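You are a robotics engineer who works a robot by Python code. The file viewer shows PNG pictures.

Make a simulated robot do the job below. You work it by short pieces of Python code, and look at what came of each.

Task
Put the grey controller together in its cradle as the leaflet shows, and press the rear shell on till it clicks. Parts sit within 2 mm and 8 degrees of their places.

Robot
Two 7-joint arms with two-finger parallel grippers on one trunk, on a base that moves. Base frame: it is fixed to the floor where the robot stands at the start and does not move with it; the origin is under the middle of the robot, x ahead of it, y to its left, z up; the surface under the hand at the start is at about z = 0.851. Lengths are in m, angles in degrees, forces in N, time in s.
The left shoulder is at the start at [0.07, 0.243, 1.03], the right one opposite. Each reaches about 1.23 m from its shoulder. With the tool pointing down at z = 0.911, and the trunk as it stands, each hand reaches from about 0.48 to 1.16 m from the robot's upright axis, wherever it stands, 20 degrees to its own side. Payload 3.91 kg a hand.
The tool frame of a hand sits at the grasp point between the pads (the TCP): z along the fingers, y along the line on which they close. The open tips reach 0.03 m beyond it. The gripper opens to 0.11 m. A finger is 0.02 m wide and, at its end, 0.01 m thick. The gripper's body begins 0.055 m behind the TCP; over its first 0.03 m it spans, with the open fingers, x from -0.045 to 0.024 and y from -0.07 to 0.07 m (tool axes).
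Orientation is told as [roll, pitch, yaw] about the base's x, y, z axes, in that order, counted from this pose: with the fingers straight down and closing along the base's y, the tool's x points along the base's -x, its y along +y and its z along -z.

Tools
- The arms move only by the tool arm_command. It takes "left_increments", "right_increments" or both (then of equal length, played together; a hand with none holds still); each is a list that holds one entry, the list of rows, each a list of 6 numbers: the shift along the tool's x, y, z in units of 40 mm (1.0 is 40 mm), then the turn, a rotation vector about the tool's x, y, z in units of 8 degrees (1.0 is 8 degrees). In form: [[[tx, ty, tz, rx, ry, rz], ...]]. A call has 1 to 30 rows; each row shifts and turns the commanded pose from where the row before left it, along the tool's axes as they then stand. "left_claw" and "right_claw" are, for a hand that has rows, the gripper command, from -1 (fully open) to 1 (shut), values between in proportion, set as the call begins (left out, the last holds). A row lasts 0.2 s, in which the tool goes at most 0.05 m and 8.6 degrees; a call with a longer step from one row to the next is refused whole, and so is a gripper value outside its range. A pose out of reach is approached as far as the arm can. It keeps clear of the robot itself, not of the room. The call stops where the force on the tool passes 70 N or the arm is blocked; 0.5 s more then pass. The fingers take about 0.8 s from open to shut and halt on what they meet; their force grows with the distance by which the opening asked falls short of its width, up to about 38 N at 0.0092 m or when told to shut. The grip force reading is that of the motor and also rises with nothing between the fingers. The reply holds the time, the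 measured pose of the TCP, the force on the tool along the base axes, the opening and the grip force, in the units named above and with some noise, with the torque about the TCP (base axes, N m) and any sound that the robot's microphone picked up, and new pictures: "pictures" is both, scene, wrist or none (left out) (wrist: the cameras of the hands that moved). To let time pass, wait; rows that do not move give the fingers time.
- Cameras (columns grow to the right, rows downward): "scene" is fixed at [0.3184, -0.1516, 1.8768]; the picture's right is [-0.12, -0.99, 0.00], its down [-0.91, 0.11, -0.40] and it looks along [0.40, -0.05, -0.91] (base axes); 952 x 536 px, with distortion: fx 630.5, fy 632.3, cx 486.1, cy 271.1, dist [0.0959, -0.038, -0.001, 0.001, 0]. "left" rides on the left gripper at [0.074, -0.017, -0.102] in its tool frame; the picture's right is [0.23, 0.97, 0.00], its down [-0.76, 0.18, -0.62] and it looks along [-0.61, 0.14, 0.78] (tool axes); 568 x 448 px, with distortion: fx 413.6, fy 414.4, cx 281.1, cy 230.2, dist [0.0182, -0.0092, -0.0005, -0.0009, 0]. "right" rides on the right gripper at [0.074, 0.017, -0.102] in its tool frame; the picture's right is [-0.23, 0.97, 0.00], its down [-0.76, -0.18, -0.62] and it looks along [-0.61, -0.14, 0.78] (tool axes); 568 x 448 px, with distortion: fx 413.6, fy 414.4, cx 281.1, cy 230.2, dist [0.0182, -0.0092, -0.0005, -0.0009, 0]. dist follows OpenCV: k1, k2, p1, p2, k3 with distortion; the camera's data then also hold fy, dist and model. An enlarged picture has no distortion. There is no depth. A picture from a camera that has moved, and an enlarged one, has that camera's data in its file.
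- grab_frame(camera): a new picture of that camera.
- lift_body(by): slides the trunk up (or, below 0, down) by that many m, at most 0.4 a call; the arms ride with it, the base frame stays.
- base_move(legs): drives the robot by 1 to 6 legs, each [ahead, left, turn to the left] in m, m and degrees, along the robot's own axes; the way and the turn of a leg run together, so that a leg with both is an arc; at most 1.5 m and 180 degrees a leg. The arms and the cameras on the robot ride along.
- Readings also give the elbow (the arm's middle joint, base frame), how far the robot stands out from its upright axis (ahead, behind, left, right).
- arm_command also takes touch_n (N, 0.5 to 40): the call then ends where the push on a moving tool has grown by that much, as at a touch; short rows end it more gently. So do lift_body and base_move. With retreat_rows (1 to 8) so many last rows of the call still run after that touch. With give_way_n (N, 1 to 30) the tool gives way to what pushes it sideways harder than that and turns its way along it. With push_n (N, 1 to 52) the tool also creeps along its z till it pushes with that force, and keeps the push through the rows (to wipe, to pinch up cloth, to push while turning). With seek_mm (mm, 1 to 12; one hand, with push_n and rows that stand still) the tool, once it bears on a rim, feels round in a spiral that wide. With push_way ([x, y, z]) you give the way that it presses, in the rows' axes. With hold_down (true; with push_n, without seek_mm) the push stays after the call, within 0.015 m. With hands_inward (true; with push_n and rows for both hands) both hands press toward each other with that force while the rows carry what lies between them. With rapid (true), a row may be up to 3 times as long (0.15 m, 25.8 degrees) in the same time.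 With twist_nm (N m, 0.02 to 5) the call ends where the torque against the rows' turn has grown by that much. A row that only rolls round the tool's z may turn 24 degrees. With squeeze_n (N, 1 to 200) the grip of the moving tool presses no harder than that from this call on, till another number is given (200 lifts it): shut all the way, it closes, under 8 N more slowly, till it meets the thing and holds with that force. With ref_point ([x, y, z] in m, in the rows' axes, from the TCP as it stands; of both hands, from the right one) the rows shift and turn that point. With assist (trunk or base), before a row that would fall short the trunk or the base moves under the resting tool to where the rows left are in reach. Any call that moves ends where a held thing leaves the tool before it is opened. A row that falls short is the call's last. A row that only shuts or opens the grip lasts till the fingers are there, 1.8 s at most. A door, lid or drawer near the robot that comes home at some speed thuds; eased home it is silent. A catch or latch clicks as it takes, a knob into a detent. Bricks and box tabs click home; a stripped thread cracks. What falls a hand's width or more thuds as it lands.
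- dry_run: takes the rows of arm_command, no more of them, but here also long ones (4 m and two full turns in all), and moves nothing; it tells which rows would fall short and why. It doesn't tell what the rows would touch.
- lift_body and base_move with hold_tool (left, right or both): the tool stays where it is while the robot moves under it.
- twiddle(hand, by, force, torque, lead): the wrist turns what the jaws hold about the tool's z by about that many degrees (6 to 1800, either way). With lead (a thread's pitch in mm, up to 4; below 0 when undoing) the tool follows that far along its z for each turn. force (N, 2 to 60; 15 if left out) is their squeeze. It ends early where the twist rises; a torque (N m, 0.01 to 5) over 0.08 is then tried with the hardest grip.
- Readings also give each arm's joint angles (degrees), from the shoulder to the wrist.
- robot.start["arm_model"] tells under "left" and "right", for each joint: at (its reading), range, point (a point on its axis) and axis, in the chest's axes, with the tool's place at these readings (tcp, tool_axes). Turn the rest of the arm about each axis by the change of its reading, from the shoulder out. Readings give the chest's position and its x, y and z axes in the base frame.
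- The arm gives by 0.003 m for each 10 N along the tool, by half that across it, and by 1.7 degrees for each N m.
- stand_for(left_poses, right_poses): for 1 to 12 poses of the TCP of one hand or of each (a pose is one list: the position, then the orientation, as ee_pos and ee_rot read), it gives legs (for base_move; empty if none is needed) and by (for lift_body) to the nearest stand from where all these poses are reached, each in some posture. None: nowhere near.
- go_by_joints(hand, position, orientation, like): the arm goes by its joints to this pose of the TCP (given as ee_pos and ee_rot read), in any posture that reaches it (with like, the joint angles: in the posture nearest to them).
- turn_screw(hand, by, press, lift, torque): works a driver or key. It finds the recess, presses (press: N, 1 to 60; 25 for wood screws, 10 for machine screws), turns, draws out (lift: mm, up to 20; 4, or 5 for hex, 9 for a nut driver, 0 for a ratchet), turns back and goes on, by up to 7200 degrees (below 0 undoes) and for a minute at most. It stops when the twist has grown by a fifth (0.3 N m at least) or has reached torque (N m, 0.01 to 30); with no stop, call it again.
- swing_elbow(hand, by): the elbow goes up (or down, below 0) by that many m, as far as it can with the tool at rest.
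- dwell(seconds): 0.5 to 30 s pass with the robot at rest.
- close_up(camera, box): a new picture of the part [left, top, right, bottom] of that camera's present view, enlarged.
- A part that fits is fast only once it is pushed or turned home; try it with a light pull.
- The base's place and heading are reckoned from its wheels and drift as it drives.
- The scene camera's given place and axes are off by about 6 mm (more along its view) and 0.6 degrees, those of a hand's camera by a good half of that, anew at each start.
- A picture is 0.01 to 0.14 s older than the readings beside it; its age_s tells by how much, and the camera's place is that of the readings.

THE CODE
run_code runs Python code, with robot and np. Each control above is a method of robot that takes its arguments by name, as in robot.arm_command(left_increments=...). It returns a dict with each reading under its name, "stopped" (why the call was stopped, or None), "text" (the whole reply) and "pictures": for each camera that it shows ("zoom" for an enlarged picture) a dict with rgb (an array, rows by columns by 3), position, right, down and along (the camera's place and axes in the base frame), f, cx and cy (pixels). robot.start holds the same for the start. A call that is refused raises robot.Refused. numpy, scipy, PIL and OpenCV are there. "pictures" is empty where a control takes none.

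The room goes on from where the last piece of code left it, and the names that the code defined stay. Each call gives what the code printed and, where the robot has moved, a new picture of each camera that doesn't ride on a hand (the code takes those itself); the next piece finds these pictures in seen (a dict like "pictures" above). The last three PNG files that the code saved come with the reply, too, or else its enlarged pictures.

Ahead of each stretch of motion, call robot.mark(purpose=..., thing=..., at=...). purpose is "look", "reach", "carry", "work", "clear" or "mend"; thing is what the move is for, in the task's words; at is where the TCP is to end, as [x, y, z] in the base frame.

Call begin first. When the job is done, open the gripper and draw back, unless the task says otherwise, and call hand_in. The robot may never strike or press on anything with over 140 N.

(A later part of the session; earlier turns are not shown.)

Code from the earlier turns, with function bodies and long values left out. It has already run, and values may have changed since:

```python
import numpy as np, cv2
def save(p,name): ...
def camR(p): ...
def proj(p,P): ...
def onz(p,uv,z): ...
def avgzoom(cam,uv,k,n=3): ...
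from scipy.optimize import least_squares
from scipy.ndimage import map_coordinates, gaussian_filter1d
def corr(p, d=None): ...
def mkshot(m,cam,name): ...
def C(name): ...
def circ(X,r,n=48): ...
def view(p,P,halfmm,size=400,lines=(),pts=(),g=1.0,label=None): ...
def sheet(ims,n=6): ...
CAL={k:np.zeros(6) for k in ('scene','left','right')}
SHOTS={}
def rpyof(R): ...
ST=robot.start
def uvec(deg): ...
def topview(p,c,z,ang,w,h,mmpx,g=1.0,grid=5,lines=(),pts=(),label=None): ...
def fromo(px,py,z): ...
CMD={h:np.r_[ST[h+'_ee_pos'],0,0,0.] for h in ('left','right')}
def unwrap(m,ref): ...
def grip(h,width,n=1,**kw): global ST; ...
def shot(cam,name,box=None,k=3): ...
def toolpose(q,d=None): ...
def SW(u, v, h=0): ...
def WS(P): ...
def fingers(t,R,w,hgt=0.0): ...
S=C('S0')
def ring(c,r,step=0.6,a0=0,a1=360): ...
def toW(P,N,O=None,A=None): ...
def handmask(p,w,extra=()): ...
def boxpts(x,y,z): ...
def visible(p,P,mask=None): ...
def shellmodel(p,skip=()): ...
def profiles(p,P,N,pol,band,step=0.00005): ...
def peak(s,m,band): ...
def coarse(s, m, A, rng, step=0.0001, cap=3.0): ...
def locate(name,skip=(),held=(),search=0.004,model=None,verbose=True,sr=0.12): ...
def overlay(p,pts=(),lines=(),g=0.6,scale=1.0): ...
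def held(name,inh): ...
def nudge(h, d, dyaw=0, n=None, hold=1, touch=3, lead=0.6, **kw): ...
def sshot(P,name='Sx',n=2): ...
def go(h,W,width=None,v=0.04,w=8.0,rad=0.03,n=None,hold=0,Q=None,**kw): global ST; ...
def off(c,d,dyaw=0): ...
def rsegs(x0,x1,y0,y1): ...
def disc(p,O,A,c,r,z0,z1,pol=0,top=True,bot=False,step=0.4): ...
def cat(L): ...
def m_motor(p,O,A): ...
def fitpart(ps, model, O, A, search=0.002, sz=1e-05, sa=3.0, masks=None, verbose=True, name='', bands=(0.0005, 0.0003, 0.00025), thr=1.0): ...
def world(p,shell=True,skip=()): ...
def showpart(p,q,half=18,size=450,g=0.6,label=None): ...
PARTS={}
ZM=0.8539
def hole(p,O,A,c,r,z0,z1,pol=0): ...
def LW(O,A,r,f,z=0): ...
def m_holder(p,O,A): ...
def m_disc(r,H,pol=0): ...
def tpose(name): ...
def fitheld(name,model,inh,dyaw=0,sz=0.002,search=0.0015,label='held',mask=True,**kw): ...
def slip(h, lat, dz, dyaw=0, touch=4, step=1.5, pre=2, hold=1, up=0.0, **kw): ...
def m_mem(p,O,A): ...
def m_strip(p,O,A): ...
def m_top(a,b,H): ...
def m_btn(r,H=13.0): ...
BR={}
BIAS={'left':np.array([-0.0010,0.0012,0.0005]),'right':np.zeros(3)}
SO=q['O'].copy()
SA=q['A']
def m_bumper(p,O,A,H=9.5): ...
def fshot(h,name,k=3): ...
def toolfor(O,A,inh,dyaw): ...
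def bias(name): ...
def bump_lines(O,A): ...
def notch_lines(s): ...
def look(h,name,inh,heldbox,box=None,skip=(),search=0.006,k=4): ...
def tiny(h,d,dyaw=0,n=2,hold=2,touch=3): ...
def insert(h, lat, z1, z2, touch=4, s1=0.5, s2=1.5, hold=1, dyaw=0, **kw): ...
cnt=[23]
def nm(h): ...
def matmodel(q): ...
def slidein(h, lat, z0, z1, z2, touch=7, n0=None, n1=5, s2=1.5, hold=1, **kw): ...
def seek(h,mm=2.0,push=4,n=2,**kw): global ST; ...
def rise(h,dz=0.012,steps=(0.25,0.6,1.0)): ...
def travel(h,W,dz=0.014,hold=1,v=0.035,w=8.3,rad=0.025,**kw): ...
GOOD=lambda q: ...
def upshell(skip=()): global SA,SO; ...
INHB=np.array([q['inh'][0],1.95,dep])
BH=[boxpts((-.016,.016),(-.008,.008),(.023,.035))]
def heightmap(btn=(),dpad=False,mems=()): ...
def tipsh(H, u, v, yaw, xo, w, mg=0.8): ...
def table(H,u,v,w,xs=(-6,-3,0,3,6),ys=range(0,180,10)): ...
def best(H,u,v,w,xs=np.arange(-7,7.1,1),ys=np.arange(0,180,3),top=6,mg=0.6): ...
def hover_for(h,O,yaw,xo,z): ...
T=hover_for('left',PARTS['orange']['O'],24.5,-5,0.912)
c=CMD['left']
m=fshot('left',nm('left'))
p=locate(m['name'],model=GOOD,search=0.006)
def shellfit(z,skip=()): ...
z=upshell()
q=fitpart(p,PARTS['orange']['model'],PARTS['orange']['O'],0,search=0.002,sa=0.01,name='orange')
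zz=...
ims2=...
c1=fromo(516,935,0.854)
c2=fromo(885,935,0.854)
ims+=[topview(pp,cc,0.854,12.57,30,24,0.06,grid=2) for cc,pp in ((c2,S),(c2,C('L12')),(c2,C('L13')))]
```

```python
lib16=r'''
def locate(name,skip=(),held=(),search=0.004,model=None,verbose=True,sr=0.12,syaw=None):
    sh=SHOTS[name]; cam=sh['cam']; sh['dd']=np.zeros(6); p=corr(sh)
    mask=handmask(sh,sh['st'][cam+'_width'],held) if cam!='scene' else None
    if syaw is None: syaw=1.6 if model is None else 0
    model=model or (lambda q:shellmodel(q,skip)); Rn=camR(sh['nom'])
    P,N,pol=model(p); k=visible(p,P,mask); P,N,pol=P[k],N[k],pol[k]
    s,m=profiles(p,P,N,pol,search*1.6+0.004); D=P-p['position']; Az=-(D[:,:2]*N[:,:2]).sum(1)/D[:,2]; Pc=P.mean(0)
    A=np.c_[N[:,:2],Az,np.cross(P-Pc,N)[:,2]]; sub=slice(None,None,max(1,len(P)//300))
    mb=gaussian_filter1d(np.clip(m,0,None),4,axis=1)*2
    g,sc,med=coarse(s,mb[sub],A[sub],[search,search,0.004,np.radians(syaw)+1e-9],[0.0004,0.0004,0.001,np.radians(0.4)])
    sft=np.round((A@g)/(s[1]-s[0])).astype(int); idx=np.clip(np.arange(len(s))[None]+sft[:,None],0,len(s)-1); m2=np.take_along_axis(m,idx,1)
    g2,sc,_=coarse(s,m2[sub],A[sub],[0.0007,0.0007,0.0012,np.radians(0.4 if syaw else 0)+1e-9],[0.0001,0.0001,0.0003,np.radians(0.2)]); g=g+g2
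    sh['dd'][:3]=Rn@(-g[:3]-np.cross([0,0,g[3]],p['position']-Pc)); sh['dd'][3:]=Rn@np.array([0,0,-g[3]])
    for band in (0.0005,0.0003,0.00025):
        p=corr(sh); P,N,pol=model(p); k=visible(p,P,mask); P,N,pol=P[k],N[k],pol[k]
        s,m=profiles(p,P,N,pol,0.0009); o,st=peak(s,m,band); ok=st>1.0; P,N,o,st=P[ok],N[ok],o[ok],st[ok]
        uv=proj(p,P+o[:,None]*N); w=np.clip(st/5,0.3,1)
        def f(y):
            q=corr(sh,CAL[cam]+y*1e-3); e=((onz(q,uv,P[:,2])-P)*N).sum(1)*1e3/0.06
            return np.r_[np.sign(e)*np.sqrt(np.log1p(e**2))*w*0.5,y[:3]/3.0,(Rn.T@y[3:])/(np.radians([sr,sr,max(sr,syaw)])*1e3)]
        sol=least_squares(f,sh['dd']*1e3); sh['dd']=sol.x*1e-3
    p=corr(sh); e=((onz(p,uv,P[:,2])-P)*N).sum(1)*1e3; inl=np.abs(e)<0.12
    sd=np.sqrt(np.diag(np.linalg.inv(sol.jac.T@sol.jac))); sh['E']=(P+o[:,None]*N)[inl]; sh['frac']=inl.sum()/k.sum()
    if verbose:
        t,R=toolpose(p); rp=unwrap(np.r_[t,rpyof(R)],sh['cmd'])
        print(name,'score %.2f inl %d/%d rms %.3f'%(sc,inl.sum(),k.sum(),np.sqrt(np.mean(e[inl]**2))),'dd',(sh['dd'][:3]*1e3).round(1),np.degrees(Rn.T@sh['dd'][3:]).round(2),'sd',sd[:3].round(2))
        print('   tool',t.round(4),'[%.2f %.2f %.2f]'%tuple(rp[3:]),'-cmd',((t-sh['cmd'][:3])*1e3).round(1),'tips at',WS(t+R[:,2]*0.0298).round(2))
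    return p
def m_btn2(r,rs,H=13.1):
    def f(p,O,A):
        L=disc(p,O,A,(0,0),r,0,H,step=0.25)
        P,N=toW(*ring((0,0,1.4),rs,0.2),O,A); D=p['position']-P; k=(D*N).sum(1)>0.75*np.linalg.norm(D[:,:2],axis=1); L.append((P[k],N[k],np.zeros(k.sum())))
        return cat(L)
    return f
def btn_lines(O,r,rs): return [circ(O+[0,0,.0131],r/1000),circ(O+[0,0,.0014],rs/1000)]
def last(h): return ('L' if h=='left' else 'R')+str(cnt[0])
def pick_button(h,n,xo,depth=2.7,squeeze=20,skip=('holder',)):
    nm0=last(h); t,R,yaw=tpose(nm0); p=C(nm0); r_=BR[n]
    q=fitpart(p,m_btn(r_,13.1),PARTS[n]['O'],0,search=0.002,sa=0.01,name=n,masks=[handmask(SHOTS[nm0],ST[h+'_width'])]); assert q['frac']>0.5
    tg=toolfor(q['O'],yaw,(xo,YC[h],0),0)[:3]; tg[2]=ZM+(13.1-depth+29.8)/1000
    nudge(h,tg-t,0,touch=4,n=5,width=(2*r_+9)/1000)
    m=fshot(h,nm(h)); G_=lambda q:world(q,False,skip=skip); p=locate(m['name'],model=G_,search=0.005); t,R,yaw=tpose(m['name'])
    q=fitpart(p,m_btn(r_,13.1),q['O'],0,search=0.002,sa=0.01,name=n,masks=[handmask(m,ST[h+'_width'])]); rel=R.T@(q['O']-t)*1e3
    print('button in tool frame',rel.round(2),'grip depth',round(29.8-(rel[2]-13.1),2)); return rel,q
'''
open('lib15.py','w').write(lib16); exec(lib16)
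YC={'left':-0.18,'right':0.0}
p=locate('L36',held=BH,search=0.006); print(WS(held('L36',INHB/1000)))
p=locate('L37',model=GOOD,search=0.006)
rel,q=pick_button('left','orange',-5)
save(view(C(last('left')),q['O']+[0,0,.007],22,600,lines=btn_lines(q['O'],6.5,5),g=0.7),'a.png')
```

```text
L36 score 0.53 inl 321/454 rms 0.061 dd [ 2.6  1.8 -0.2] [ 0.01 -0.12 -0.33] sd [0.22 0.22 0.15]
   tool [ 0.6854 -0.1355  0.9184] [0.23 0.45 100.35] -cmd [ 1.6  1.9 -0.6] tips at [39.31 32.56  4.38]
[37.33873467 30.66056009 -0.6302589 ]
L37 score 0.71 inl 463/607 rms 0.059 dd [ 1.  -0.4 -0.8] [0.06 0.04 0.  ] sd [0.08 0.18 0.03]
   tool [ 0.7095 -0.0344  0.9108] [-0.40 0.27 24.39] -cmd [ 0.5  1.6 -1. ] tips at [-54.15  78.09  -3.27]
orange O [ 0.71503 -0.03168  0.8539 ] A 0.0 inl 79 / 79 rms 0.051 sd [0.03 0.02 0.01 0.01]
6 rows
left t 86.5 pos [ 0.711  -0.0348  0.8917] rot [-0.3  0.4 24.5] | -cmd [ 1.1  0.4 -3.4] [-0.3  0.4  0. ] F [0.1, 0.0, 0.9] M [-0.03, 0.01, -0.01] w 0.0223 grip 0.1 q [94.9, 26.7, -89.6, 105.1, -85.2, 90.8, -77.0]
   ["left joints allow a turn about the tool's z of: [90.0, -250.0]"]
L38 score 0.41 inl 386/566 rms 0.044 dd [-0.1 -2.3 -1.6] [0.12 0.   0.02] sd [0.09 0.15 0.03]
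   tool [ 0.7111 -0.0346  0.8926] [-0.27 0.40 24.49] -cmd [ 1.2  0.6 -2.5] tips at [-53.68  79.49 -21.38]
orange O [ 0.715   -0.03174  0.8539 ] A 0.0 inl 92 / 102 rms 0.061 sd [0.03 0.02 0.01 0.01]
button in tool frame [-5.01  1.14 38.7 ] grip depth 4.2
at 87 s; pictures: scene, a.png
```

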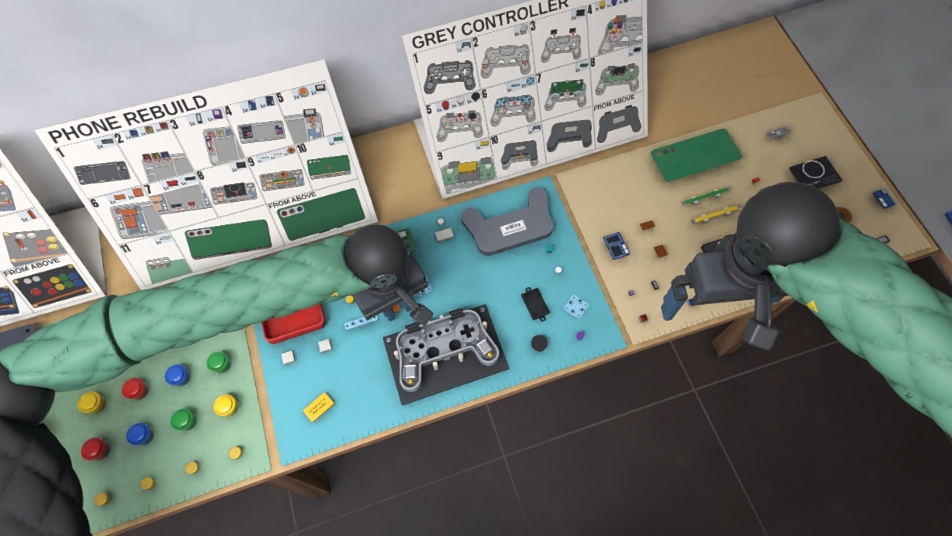

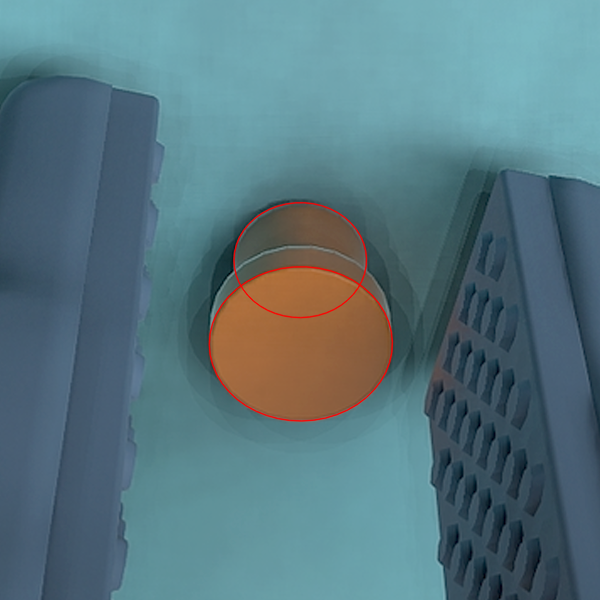

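```python
lib17=r'''
def recheck(h,n,skip=('holder',)):
    m=fshot(h,nm(h)); G_=lambda q:world(q,False,skip=skip+(n,)); p=locate(m['name'],model=G_,search=0.005); t,R,yaw=tpose(m['name'])
    q=fitpart(p,m_btn(BR[n],13.1),PARTS[n]['O'],0,search=0.0025,sa=0.01,name=n,masks=[handmask(m,ST[h+'_width']+0.001)]); rel=R.T@(q['O']-t)*1e3
    print('button in tool frame',rel.round(2),'grip depth',round(29.8-(rel[2]-13.1),2)); return rel,q
def adjust(h,rel,xo,depth=2.7,gain=0.8):
    t,R,yaw=tpose(last(h)); want=np.array([xo,YC[h],29.8+13.1-depth]); d=R@(rel-want)*gain
    return tiny(h,d,n=1,hold=1)
'''
open('lib16.py','w').write(lib17); exec(lib17)
adjust('left',rel,-5)
rel,q=recheck('left','orange')
if 1.9<29.8-(rel[2]-13.1)<3.4 and abs(rel[1])<1.4:
    r=grip('left',0.0,squeeze_n=30)
    rel,q=recheck('left','orange')
save(view(C(last('left')),q['O']+[0,0,.007],16,600,lines=btn_lines(q['O'],6.5,5),g=0.7),'a.png')
```

```text
2 rows
left t 87.3 pos [ 0.7125 -0.0328  0.8918] rot [-0.3  0.4 24.5] | -cmd [ 3.   1.4 -4.5] [-0.3  0.4  0. ] F [0.5, -0.1, -0.9] M [-0.01, 0.0, -0.03] w 0.0223 grip 0.2 q [94.9, 26.8, -89.5, 105.1, -85.2, 90.8, -77.1]
   ["left joints allow a turn about the tool's z of: [90.0, -250.0]"]
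L39 score 0.60 inl 299/472 rms 0.040 dd [ 1.1 -0.5 -0.9] [-0.04  0.1  -0.1 ] sd [0.15 0.19 0.03]
   tool [ 0.7114 -0.0327  0.8941] [-0.39 0.43 24.41] -cmd [ 2.   1.5 -2.3] tips at [-55.38  80.22 -19.95]
orange O [ 0.71518 -0.0315   0.8539 ] A 0.0 inl 97 / 102 rms 0.04 sd [0.02 0.02 0.01 0.01]
button in tool frame [-4.22 -0.19 40.15] grip depth 2.75
left t 88.5 pos [ 0.7122 -0.0325  0.8923] rot [-0.5  0.7 24.5] | -cmd [ 2.7  1.7 -4. ] [-0.5  0.7  0. ] F [0.7, 0.5, 0.5] M [0.02, -0.01, 0.02] w 0.0116 grip 30.6 q [94.8, 26.9, -89.3, 105.1, -85.0, 90.7, -77.2]
   ["left joints allow a turn about the tool's z of: [90.0, -250.0]"]
L40 score 0.64 inl 322/486 rms 0.035 dd [ 1.  -0.1 -1.7] [ 0.06 -0.01 -0.09] sd [0.1  0.18 0.03]
   tool [ 0.7111 -0.0325  0.8942] [-0.50 0.64 24.46] -cmd [ 1.7  1.7 -2.1] tips at [-55.59  79.9  -19.84]
orange O [ 0.71463 -0.03125  0.8539 ] A 0.0 inl 36 / 41 rms 0.052 sd [0.04 0.05 0.01 0.01]
button in tool frame [-4.130e+00  1.000e-02  4.025e+01] grip depth 2.65
at 89 s; pictures: scene, a.png
```

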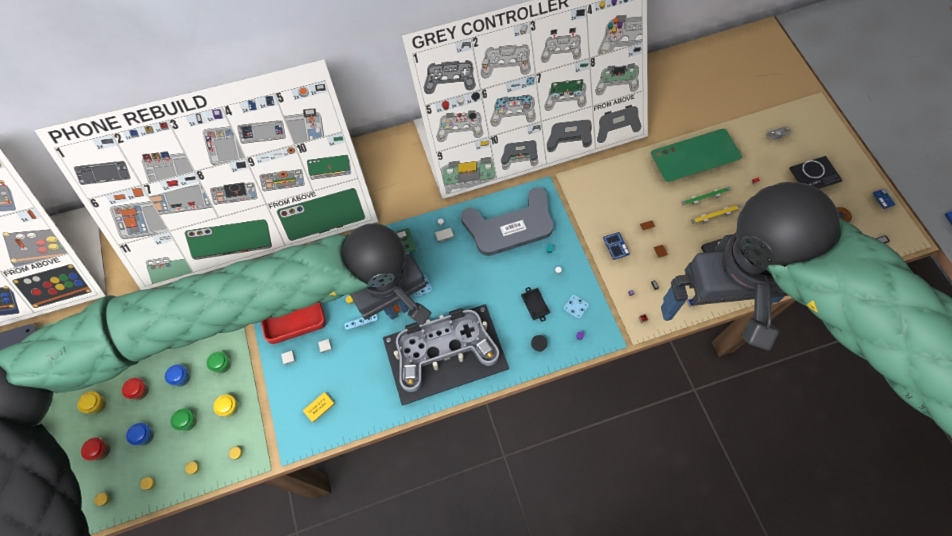

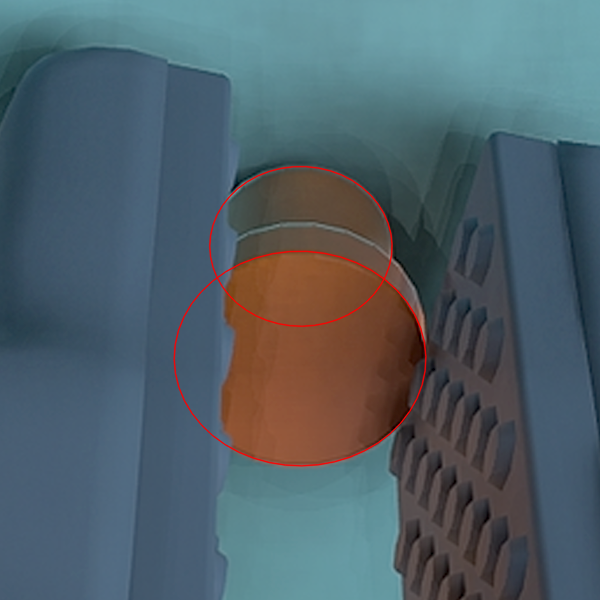

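```python
lib18=r'''
def carry_button(h,n,inh,u,v,yrel,hb=5.0,skip=()):
    nm0=last(h); c=CMD[h]; T=toolfor(SW(u,v,hb),SA+yrel,inh,0); T[:3]-=bias(nm0)*0.6+BIAS[h]*0.4
    top=T[2]+0.018; PARTS.pop(n,None)
    robot.mark(purpose='carry',thing=n+' button to its hole',at=[float(T[0]),float(T[1]),float(T[2]-0.008)])
    a=c.copy(); a[2]=top; a[:2]+=(T-c)[:2]*0.12; a[5]+=(T-c)[5]*0.15; b=T.copy(); b[2]=top
    go(h,[off(c,[0,0,0.012]),a,b,T],v=0.028,rad=0.02,hold=1)
    return look_button(h,n,inh,u,v,skip)
def look_button(h,n,inh,u,v,skip=()):
    r_=BR[n]; hb=[boxpts(((inh[0]-r_-1)/1000,(inh[0]+r_+1)/1000),(-r_/1000,r_/1000),((inh[2]-14)/1000,inh[2]/1000))]
    O,yaw=look(h,nm(h),inh,hb,skip=skip); s_=last(h)
    t,R,_=tpose(s_); rs=RS[n]; L=[np.array([t+R@np.array([inh[0]+a*np.cos(w),inh[1]+a*np.sin(w),inh[2]-z])/1000 for w in np.linspace(0,2*np.pi,48)]) for a,z in ((r_,13.1),(rs,1.4))]
    im=view(C(s_),O+[0,0,.004],24,720,lines=L+[(circ(SW(u,v,0),(rs+0.3)/1000),(0,255,0))]+[(f,(0,255,255)) for f in fingers(t,R,ST[h+'_width'])],g=0.6)
    return O,yaw,im
'''
open('lib17.py','w').write(lib18); exec(lib18)
RS=dict(orange=5,yellow=5,teal=5,purple=5,red=4.5,white1=3.5,white2=3.5)
INH=np.array([rel[0],-0.1,rel[2]])
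O,yaw,im=carry_button('left','orange',INH,-46,12,13); save(im,'a.png')
```

```text
8 rows
left t 90.3 pos [ 0.6442 -0.0589  0.9277] rot [-0.5  0.5 25.4] | -cmd [ 2.8  1.6 -3. ] [-0.5  0.5 -0.1] F [-0.8, -0.1, 0.3] M [0.0, 0.01, 0.04] w 0.0116 grip 31.1 q [97.5, 25.6, -87.7, 111.8, -81.8, 91.8, -68.1]
   ["left joints allow a turn about the tool's z of: [100.0, -280.0]"]
L41 score 0.72 inl 1049/1114 rms 0.058 dd [ 0.8 -1.   0. ] [-0.06  0.03 -0.1 ] sd [0.12 0.09 0.04]
   tool [ 0.6435 -0.0585  0.9294] [-0.49 0.57 25.25] -cmd [ 2.1  2.  -1.3] tips at [-44.86   8.25  15.4 ]
   part at [-45.56  12.22   4.91] yaw-SA 12.74
at 90 s; pictures: scene, a.png
```

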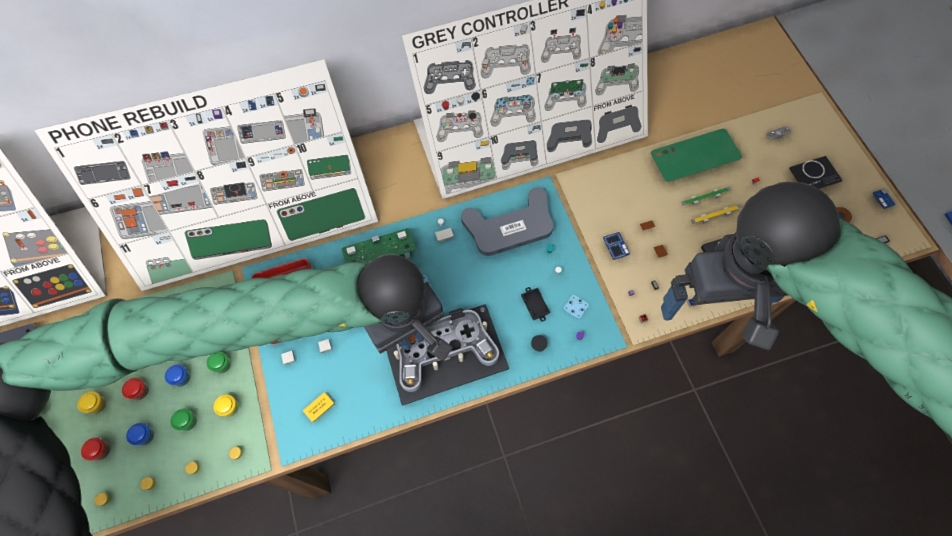

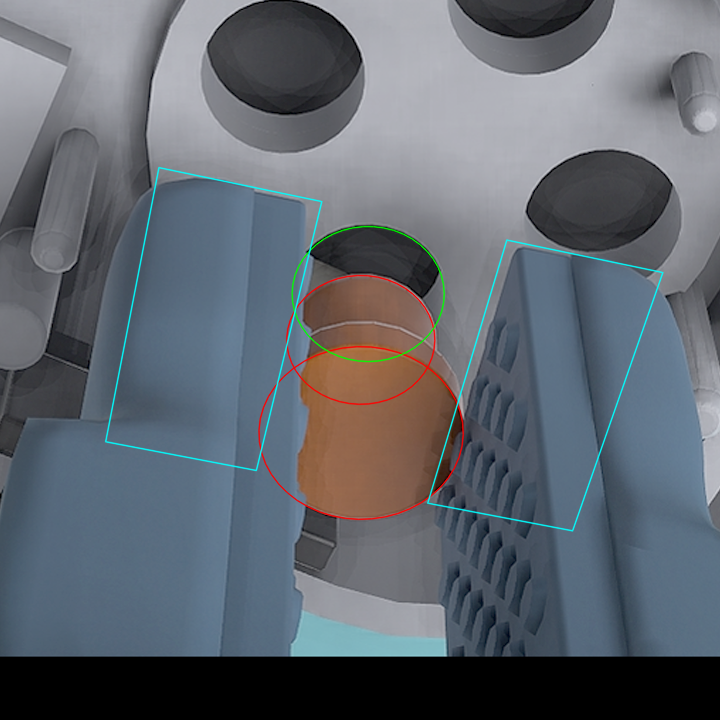

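```python
def lower(h,O,u,v,hb,touch=6,n=5,lead=0.4,dyaw=0,hold=1):
    return nudge(h,SW(u,v,hb)-O,dyaw,n=n,lead=lead,touch=touch,hold=hold)
r=lower('left',O,-46,12,-2.6)
O,yaw,im=look_button('left','orange',INH,-46,12); save(im,'a.png')
```

```text
6 rows
left t 91.8 pos [ 0.6434 -0.0567  0.9205] rot [-0.5  0.5 25.3] | -cmd [ 2.4  3.4 -2.7] [-0.5  0.5 -0.2] F [0.3, -1.4, 0.8] M [-0.02, -0.02, -0.02] w 0.0116 grip 30.2 q [97.1, 25.8, -88.4, 112.1, -82.4, 91.0, -68.1]
   ["left joints allow a turn about the tool's z of: [100.0, -240.0]"]
L42 score 0.75 inl 962/1036 rms 0.059 dd [ 0.4 -0.7 -0.6] [-0.01  0.06 -0.23] sd [0.11 0.09 0.04]
   tool [ 0.6432 -0.0576  0.9213] [-0.56 0.53 25.06] -cmd [ 2.1  2.5 -1.8] tips at [-45.75   8.17   7.3 ]
   part at [-46.42  12.15  -3.18] yaw-SA 12.55
at 92 s; pictures: scene, a.png
```

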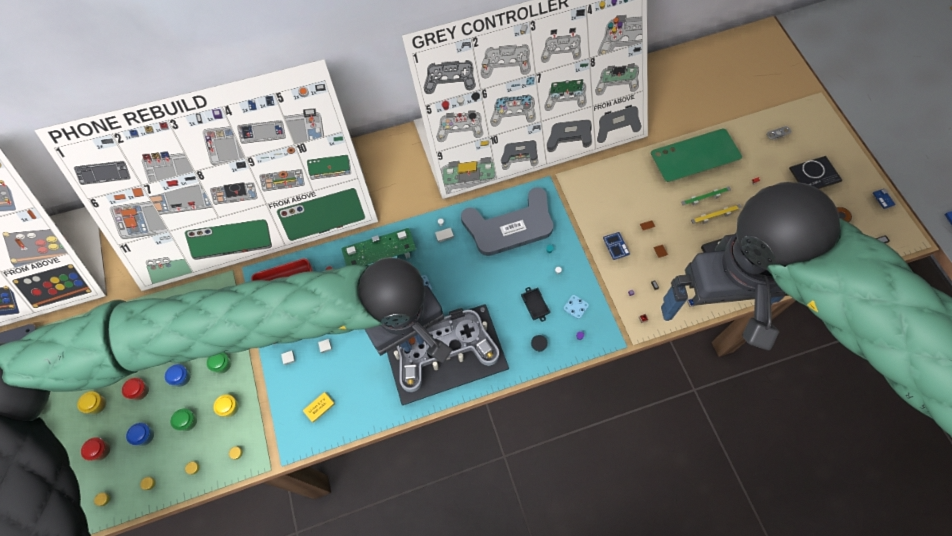

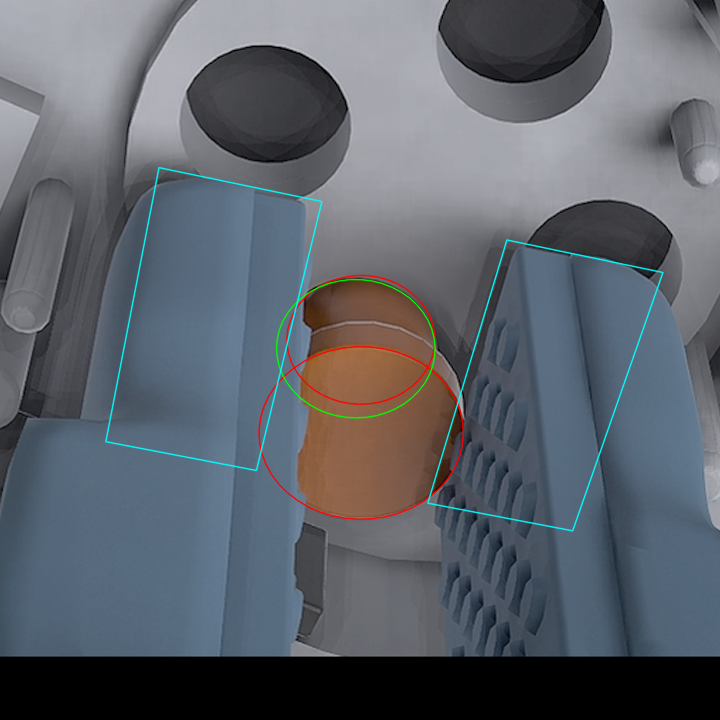

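```python
lib19=r'''
def drop_button(h,n,u,v,extra=2.4,skip=()):
    r_=BR[n]; t,R,yaw=tpose(last(h))
    robot.mark(purpose='clear',thing=n+' button',at=[float(t[0]),float(t[1]),float(t[2]+0.03)])
    grip(h,(2*r_+extra)/1000,n=2)
    m=shot(h,nm(h),[90,0,500,230] if h=='left' else [68,0,478,230],k=4); p=locate(m['name'],search=0.005,skip=skip,held=[boxpts((-.014,.014),(-.007,.007),(.028,.04))])
    q=fitpart(p,m_btn(r_,0),SW(u,v,3.0),0,search=0.001,sz=0.002,sa=0.01,name=n,masks=[handmask(m,ST[h+'_width']+0.001)]); print('top at',WS(q['O']).round(2))
    return view(p,SW(u,v,3),20,600,lines=[circ(SW(u,v,3),r_/1000)],g=0.6)
'''
open('lib18.py','w').write(lib19); exec(lib19)
save(drop_button('left','orange',-46,12,skip=('hT',)),'a.png')
```

```text
left t 92.6 pos [ 0.6422 -0.0567  0.9208] rot [-0.5  0.6 25.3] | -cmd [ 1.2  3.4 -2.4] [-0.5  0.6 -0.2] F [-0.2, 0.4, -0.2] M [-0.03, -0.01, 0.0] w 0.0152 grip 0.0 q [97.1, 25.8, -88.4, 112.2, -82.4, 91.0, -68.1]
   ["left joints allow a turn about the tool's z of: [100.0, -240.0]"]
L43 score 0.77 inl 912/982 rms 0.059 dd [ 0.6 -0.4  0.2] [ 0.03  0.1  -0.38] sd [0.11 0.09 0.04]
   tool [ 0.6428 -0.0569  0.9214] [-0.52 0.57 24.97] -cmd [ 1.8  3.2 -1.8] tips at [-46.5    7.92   7.38]
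orange O [ 0.64669 -0.05666  0.88679] A 0.0 inl 70 / 71 rms 0.037 sd [0.18 0.16 0.4  0.01]
top at [-46.26  12.01   2.56]
at 93 s; pictures: scene, a.png
```

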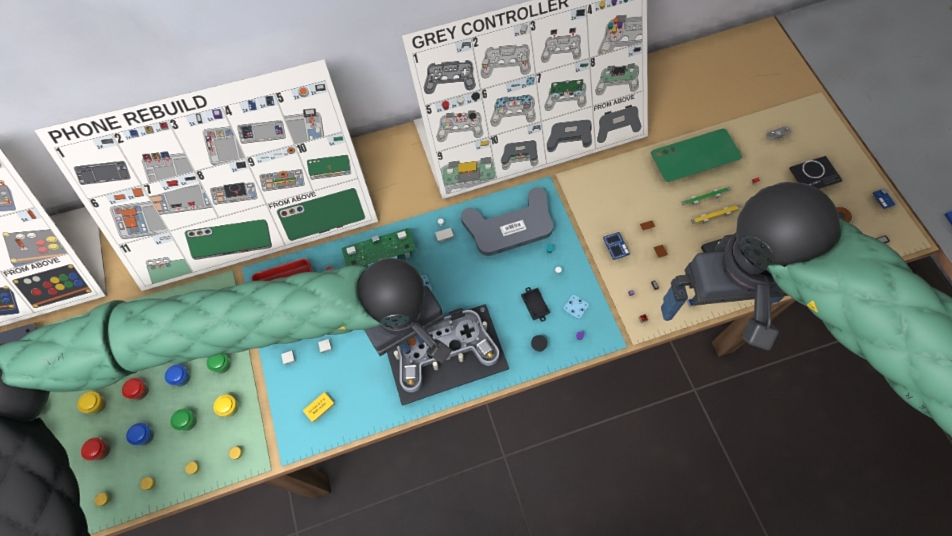

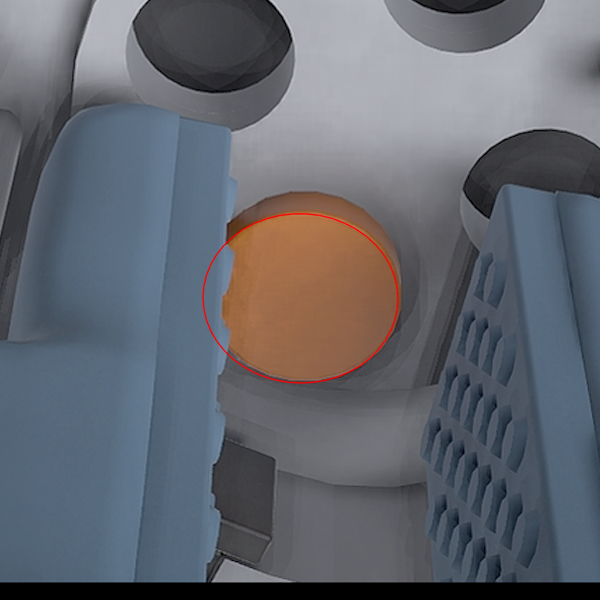

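```python
lib20=r'''
def to_button(h,n,yaw,xo,lift=0.036,z=0.909,skip=('holder',),via=(),width=None):
    T=hover_for(h,PARTS[n]['O'],yaw,xo,z); c=CMD[h]
    robot.mark(purpose='reach',thing=n+' button',at=[float(T[0]),float(T[1]),0.894])
    a=c.copy(); a[2]+=lift; a[:2]+=(T-c)[:2]*0.1; a[5]+=(T-c)[5]*0.12; b=T.copy(); b[2]=max(T[2]+0.03,a[2]-0.012); b[:2]-=(T-c)[:2]*0.06
    travel(h,[a]+list(via)+[b,T],width=width)
    m=fshot(h,nm(h)); locate(m['name'],model=lambda q:world(q,False,skip=skip),search=0.006); return m
def depth_of(rel): return 29.8-(rel[2]-13.1)
def close_button(h,n,rel,xo,lo=2.0,hi=3.4,xtol=1.4,depth=2.7,skip=('holder',)):
    for i in range(2):
        if lo<depth_of(rel)<hi and abs(rel[1]-YC[h])<1.1 and abs(rel[0]-xo)<xtol: break
        adjust(h,rel,xo,depth); rel,q=recheck(h,n,skip)
    assert lo-0.2<depth_of(rel)<hi+0.3 and abs(rel[1]-YC[h])<1.5
    grip(h,0.0,squeeze_n=30); rel,q=recheck(h,n,skip)
    assert abs(ST[h+'_width']*1e3-(2*BR[n]-1.4))<0.8
    return np.array([rel[0],YC[h],rel[2]]),view(C(last(h)),q['O']+[0,0,.007],16,720,lines=btn_lines(q['O'],BR[n],RS[n]),g=0.7)
'''
open('lib19.py','w').write(lib20); exec(lib20)
YC['left']=-0.1; BIAS['left']=np.array([0.0016,0.0022,-0.0016])
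to_button('left','yellow',SA-13,5.5)
rel,q=pick_button('left','yellow',5.5,depth=2.3)
INH,im0=close_button('left','yellow',rel,5.5)
O,yaw,im=carry_button('left','yellow',INH,-46,-12,-13,hb=8,skip=('hT',)); save(np.hstack([im0,im]),'a.png')
```

```text
12 rows
left t 95.2 pos [0.7474 0.0489 0.9047] rot [-0.6  0.3 -0.6] | -cmd [ 2.5  3.5 -5.9] [-0.6  0.3 -0.1] F [0.3, 0.3, 0.0] M [0.01, 0.03, 0.02] w 0.0152 grip 0.2 q [94.2, 33.6, -87.8, 104.0, -85.4, 92.7, -110.0]
   ["left joints allow a turn about the tool's z of: [60.0, -280.0]"]
L44 score 0.50 inl 269/269 rms 0.034 dd [-0.6 -2.4 -0.9] [-0.03  0.07 -0.03] sd [0.28 0.25 0.07]
   tool [0.7466 0.0478 0.906 ] [-0.63 0.36 -0.63] -cmd [ 1.7  2.4 -4.6] tips at [-126.35  131.96   -8.  ]
yellow O [0.74105 0.04768 0.8539 ] A 0.0 inl 90 / 90 rms 0.046 sd [0.02 0.02 0.01 0.01]
6 rows
left t 96.6 pos [0.7478 0.0474 0.8945] rot [-0.7  0.3 -0.6] | -cmd [ 3.   2.1 -4.6] [-0.7  0.3 -0.1] F [0.0, 0.0, 0.6] M [-0.01, -0.01, -0.02] w 0.0217 grip 0.0 q [93.6, 33.4, -88.1, 104.0, -86.0, 92.3, -109.9]
   ["left joints allow a turn about the tool's z of: [60.0, -280.0]"]
L45 score 0.46 inl 276/278 rms 0.033 dd [-1.8 -1.3 -1. ] [-0.04  0.06 -0.07] sd [0.26 0.23 0.06]
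   tool [0.7473 0.0465 0.8957] [-0.56 0.41 -0.64] -cmd [ 2.4  1.2 -3.4] tips at [-124.95  132.27  -18.34]
yellow O [0.74104 0.04768 0.8539 ] A 0.0 inl 100 / 102 rms 0.042 sd [0.02 0.02 0.01 0.01]
button in tool frame [ 5.93  1.51 41.81] grip depth 1.09
2 rows
left t 97.3 pos [0.7471 0.0472 0.8943] rot [-0.7  0.3 -0.6] | -cmd [ 2.6  0.6 -3.5] [-0.7  0.3 -0.1] F [-0.4, 0.5, 0.4] M [0.02, 0.0, 0.01] w 0.0217 grip 0.0 q [93.5, 33.6, -88.2, 104.1, -86.1, 92.2, -109.9]
   ["left joints allow a turn about the tool's z of: [60.0, -280.0]"]
L46 score 0.63 inl 179/179 rms 0.021 dd [ 0.7 -0.3 -2.2] [ 0.01  0.02 -0.03] sd [0.27 0.25 0.18]
   tool [0.7469 0.0477 0.8949] [-0.59 0.35 -0.66] -cmd [ 2.4  1.1 -2.8] tips at [-126.19  132.19  -19.09]
yellow O [0.7411  0.04769 0.8539 ] A 0.0 inl 101 / 102 rms 0.037 sd [0.02 0.02 0.01 0.01]
button in tool frame [ 5.53  0.33 41.07] grip depth 1.83
2 rows
left t 98.1 pos [0.7476 0.049  0.893 ] rot [-0.7  0.3 -0.6] | -cmd [ 3.1  2.1 -4.1] [-0.7  0.3 -0.1] F [1.3, 0.5, -0.3] M [-0.01, 0.0, -0.01] w 0.0217 grip 0.0 q [93.5, 33.7, -88.1, 104.2, -86.1, 92.3, -109.9]
   ["left joints allow a turn about the tool's z of: [60.0, -280.0]"]
L47 score 0.61 inl 179/179 rms 0.022 dd [ 0.3 -1.7  0.2] [-0.    0.02  0.02] sd [0.27 0.26 0.18]
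   tool [0.7462 0.0483 0.895 ] [-0.60 0.36 -0.68] -cmd [ 1.7  1.3 -2.1] tips at [-126.87  131.62  -19.06]
yellow O [0.7411  0.04767 0.8539 ] A 0.0 inl 101 / 102 rms 0.037 sd [0.02 0.02 0.01 0.01]
button in tool frame [ 4.81 -0.22 41.1 ] grip depth 1.8
Traceback (most recent call last):
  File "code75", line 23, in <module>
    INH,im0=close_button('left','yellow',rel,5.5)
            ~~~~~~~~~~~~^^^^^^^^^^^^^^^^^^^^^^^^^
AssertionError
at 98 s; pictures: scene, 737_zoom.png, 738_zoom.png, 739_zoom.png
```

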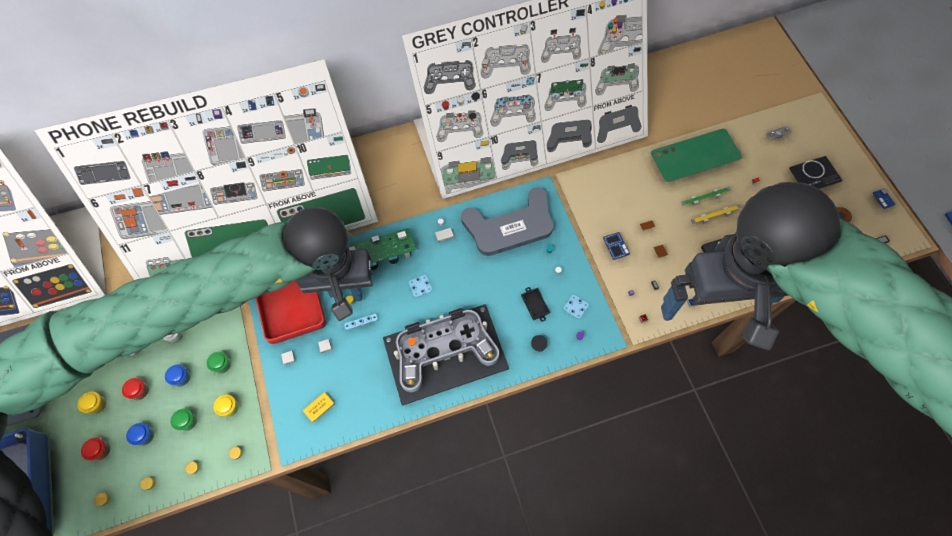

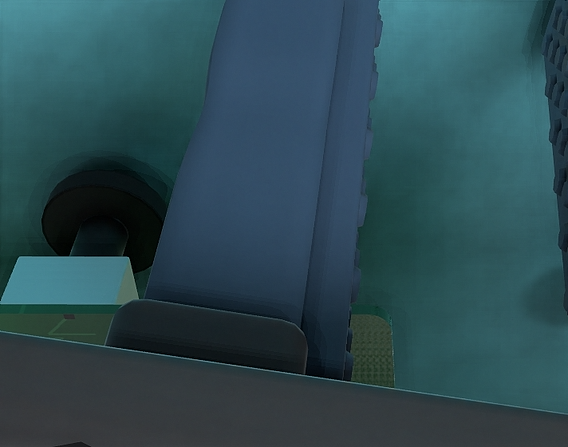

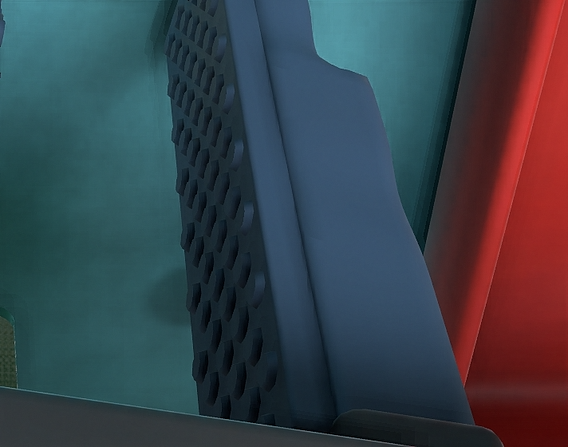

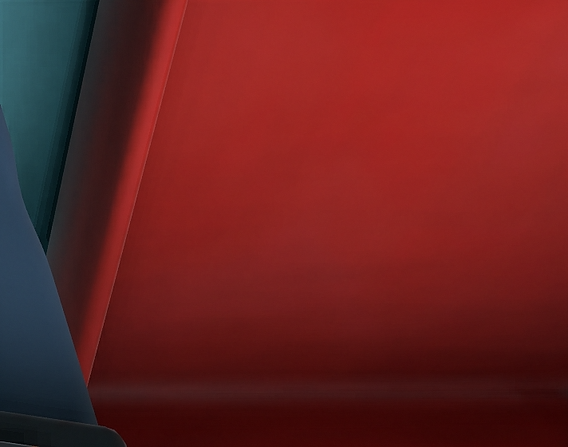

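```python
CMD['left'][3:5]=(-0.55,0.35)
c=CMD['left']; e=off(c,[0.0005,0,-0.0012]); e[3:5]=0
r=go('left',None,Q=[e],hold=1,touch_n=3)
rel,q=recheck('left','yellow')
INH,im0=close_button('left','yellow',rel,5.5,hi=3.6)
BIAS['left']=np.array([0.002,0.0018,-0.002])
O,yaw,im=carry_button('left','yellow',INH,-46,-12,-13,hb=9,skip=('hT',)); save(np.hstack([im0,im]),'a.png')
```

```text
2 rows
left t 98.7 pos [0.7482 0.0501 0.8913] rot [-0.1 -0.1 -0.6] | -cmd [ 3.2  3.2 -4.6] [-0.1 -0.1 -0.1] F [-0.2, 0.4, -0.4] M [0.01, 0.01, -0.03] w 0.0217 grip 0.1 q [93.5, 33.7, -88.4, 104.4, -86.8, 92.3, -109.7]
   ["left joints allow a turn about the tool's z of: [60.0, -280.0]"]
L48 score 0.61 inl 180/180 rms 0.023 dd [ 0.8 -1.  -0.9] [ 0.    0.02 -0.02] sd [0.27 0.25 0.18]
   tool [0.7462 0.0494 0.8923] [-0.04 -0.04 -0.63] -cmd [ 1.2  2.5 -3.5] tips at [-128.2   132.16  -21.7 ]
yellow O [0.74107 0.04769 0.8539 ] A 0.0 inl 100 / 102 rms 0.039 sd [0.02 0.02 0.01 0.01]
button in tool frame [ 5.14 -1.73 38.43] grip depth 4.47
2 rows
left t 99.3 pos [0.7482 0.0472 0.8939] rot [-0.1 -0.1 -0.6] | -cmd [ 2.9  1.6 -3.4] [-0.1 -0.1 -0.1] F [-0.3, 0.3, 0.4] M [0.01, -0.02, -0.02] w 0.0217 grip 0.1 q [93.6, 33.5, -88.4, 104.4, -86.7, 92.4, -109.6]
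   ["left joints allow a turn about the tool's z of: [60.0, -280.0]"]
L49 score 0.58 inl 179/179 rms 0.023 dd [-0.1 -1.1 -1.5] [-0.    0.02  0.01] sd [0.27 0.25 0.18]
   tool [0.7461 0.0475 0.8941] [-0.15 -0.16 -0.69] -cmd [ 0.8  1.9 -3.2] tips at [-126.31  131.65  -19.97]
yellow O [0.74109 0.04766 0.8539 ] A 0.0 inl 99 / 102 rms 0.038 sd [0.02 0.02 0.01 0.01]
button in tool frame [ 5.08  0.22 40.14] grip depth 2.76
left t 100.1 pos [0.7485 0.0471 0.8934] rot [ 0.1  0.  -0.7] | -cmd [ 3.2  1.5 -3.9] [ 0.1  0.  -0.2] F [0.1, 0.8, -0.8] M [0.0, -0.04, 0.0] w 0.0116 grip 29.5 q [93.6, 33.4, -88.4, 104.2, -86.6, 92.5, -109.7]
   ["left joints allow a turn about the tool's z of: [60.0, -280.0]"]
L50 score 0.63 inl 180/180 rms 0.022 dd [-0.8 -1.2 -0.5] [ 0.    0.02 -0.05] sd [0.27 0.25 0.18]
   tool [0.7463 0.0474 0.8936] [0.08 0.05 -0.64] -cmd [ 1.1  1.8 -3.7] tips at [-126.32  131.84  -20.4 ]
yellow O [0.74146 0.04742 0.8539 ] A 0.0 inl 52 / 52 rms 0.039 sd [0.02 0.04 0.01 0.01]
button in tool frame [ 4.85 -0.11 39.73] grip depth 3.17
11 rows
left t 102.7 pos [ 0.6285 -0.0607  0.9322] rot [ 0.1  0.  -0.7] | -cmd [ 1.8  3.2 -3.8] [ 0.1  0.  -0.2] F [0.5, -1.0, -0.1] M [-0.01, 0.0, -0.01] w 0.0116 grip 29.0 q [97.0, 25.2, -86.8, 113.6, -82.2, 93.0, -91.8]
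   ["left joints allow a turn about the tool's z of: [80.0, -300.0]"]
L51 score 0.65 inl 785/855 rms 0.058 dd [-0.7 -1.  -0.7] [ 0.03  0.12 -0.26] sd [0.12 0.1  0.06]
   tool [ 0.6274 -0.0613  0.9335] [0.08 0.09 -0.91] -cmd [ 0.7  2.6 -2.5] tips at [-45.97  -7.85  19.42]
   part at [-47.01 -12.61   9.5 ] yaw-SA -13.42
at 103 s; pictures: scene, a.png
```

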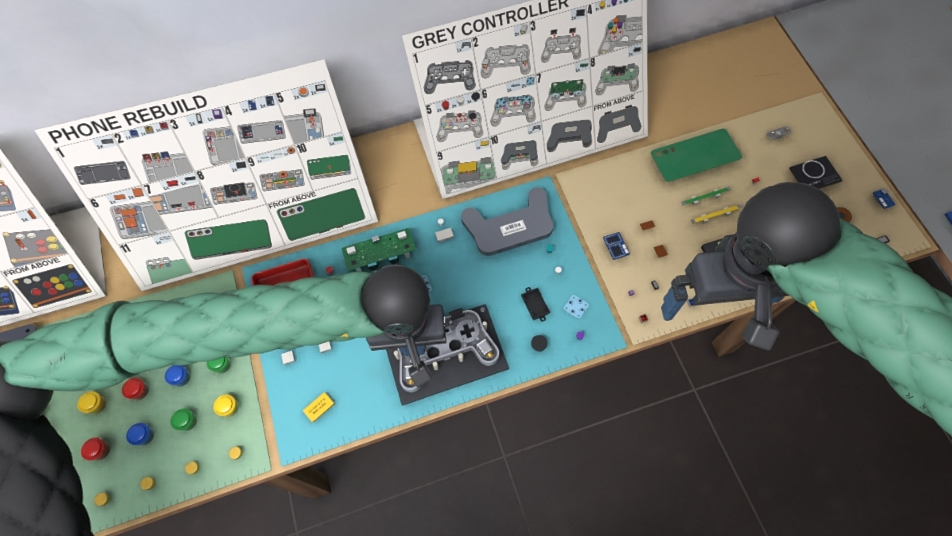

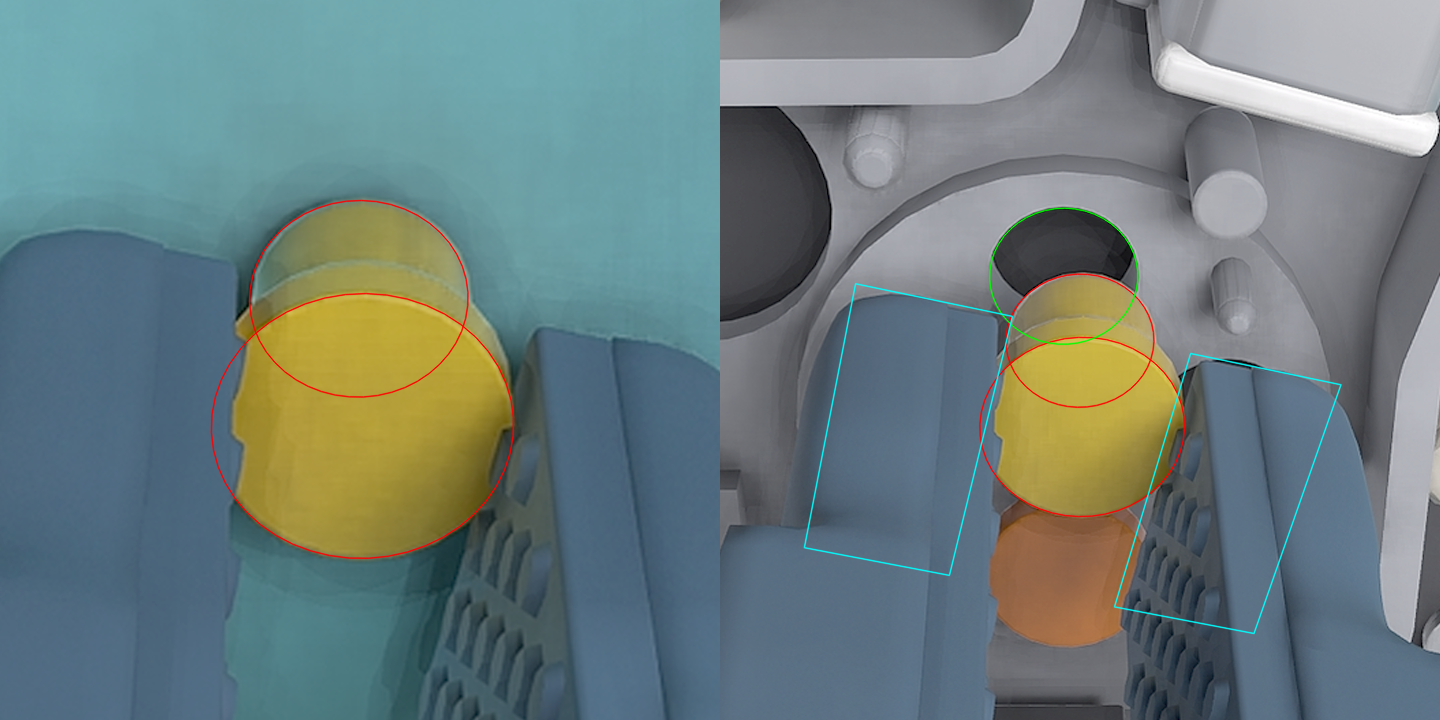

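```python
r=lower('left',O,-46,-12,-2.3,n=6)
O,yaw,im=look_button('left','yellow',INH,-46,-12,skip=('hT','hB')); 
o=WS(O)
if o[2]<-1.6 and np.hypot(o[0]+46,o[1]+12)<0.75:
    im2=drop_button('left','yellow',-46,-12,skip=('hT','hB')); im=np.hstack([im,cv2.resize(im2,(720,720))])
save(im,'a.png')
```

```text
7 rows
left t 104.2 pos [ 0.6297 -0.0625  0.9225] rot [ 0.   0.  -0.7] | -cmd [ 2.2  2.2 -1.7] [ 0.   0.  -0.2] F [0.9, -0.3, 1.1] M [-0.01, 0.0, 0.01] w 0.0116 grip 29.6 q [96.3, 25.1, -87.3, 113.3, -83.1, 92.5, -92.1]
   ["left joints allow a turn about the tool's z of: [80.0, -300.0]"]
L52 score 0.71 inl 699/756 rms 0.058 dd [ 0.6  0.5 -0.2] [ 0.02  0.09 -0.25] sd [0.12 0.1  0.06]
   tool [ 0.6307 -0.0622  0.9232] [0.01 0.04 -0.92] -cmd [ 3.2  2.5 -1. ] tips at [-44.28  -4.82   9.17]
   part at [-45.31  -9.57  -0.76] yaw-SA -13.43
at 104 s; pictures: scene, a.png
```

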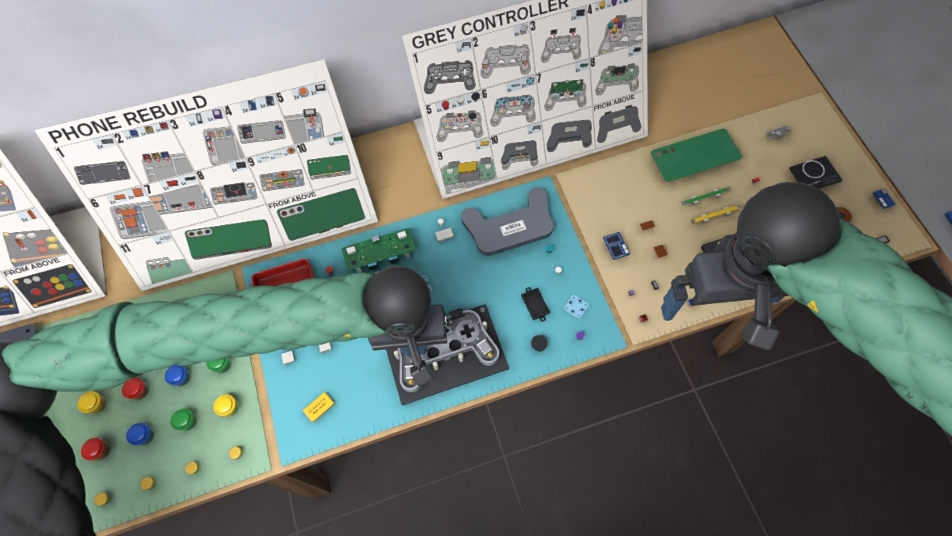

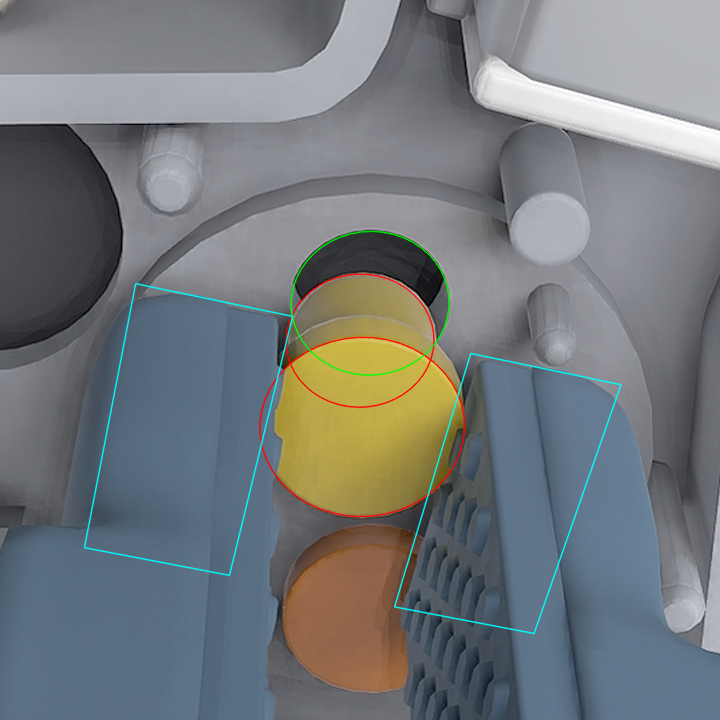

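```python
z=sshot(SW(0,-10)); q=shellfit(z,('hT',)); print('shell',WS(q['O']).round(2),q['A']-SA)
robot.mark(purpose='mend',thing='yellow button to its hole',at=[0.6284,-0.062,0.9215])
d=(SW(-46,-12,0)-O); c=CMD['left'].copy(); print(d*1e3)
d=np.r_[d[:2]*0.62,0.0026]
r=go('left',None,Q=[off(c,[0,0,0.0018]),off(c,d*[0.5,0.5,1]),off(c,d)],hold=1,touch_n=6)
O,yaw,im=look_button('left','yellow',INH,-46,-12,skip=('hT','hB')); save(im,'a.png')
```

```text
shell O [ 0.64451 -0.10453  0.88423] A 12.76 inl 1381 / 2226 rms 0.041 sd [0.01 0.01 0.01 0.01]
shell [ 0.01 -0.48 -0.  ] 0.25010190602218785
[-2.52453675  0.14151483  0.76185251]
4 rows
left t 105.2 pos [ 0.628  -0.0628  0.9233] rot [ 0.1  0.  -0.7] | -cmd [ 2.1  1.8 -3.5] [ 0.1  0.  -0.2] F [0.1, -0.7, -0.5] M [-0.03, -0.01, 0.01] w 0.0116 grip 29.4 q [96.4, 25.1, -87.2, 113.7, -82.9, 92.6, -91.7]
   ["left joints allow a turn about the tool's z of: [80.0, -300.0]"]
L53 score 0.70 inl 674/741 rms 0.058 dd [ 0.5  0.2 -1. ] [ 0.07  0.08 -0.29] sd [0.12 0.1  0.05]
   tool [ 0.6276 -0.0627  0.9242] [0.02 0.05 -0.92] -cmd [ 1.6  1.9 -2.6] tips at [-44.53  -7.99  10.15]
   part at [-45.56 -12.74   0.22] yaw-SA -13.43
at 105 s; pictures: scene, a.png
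```

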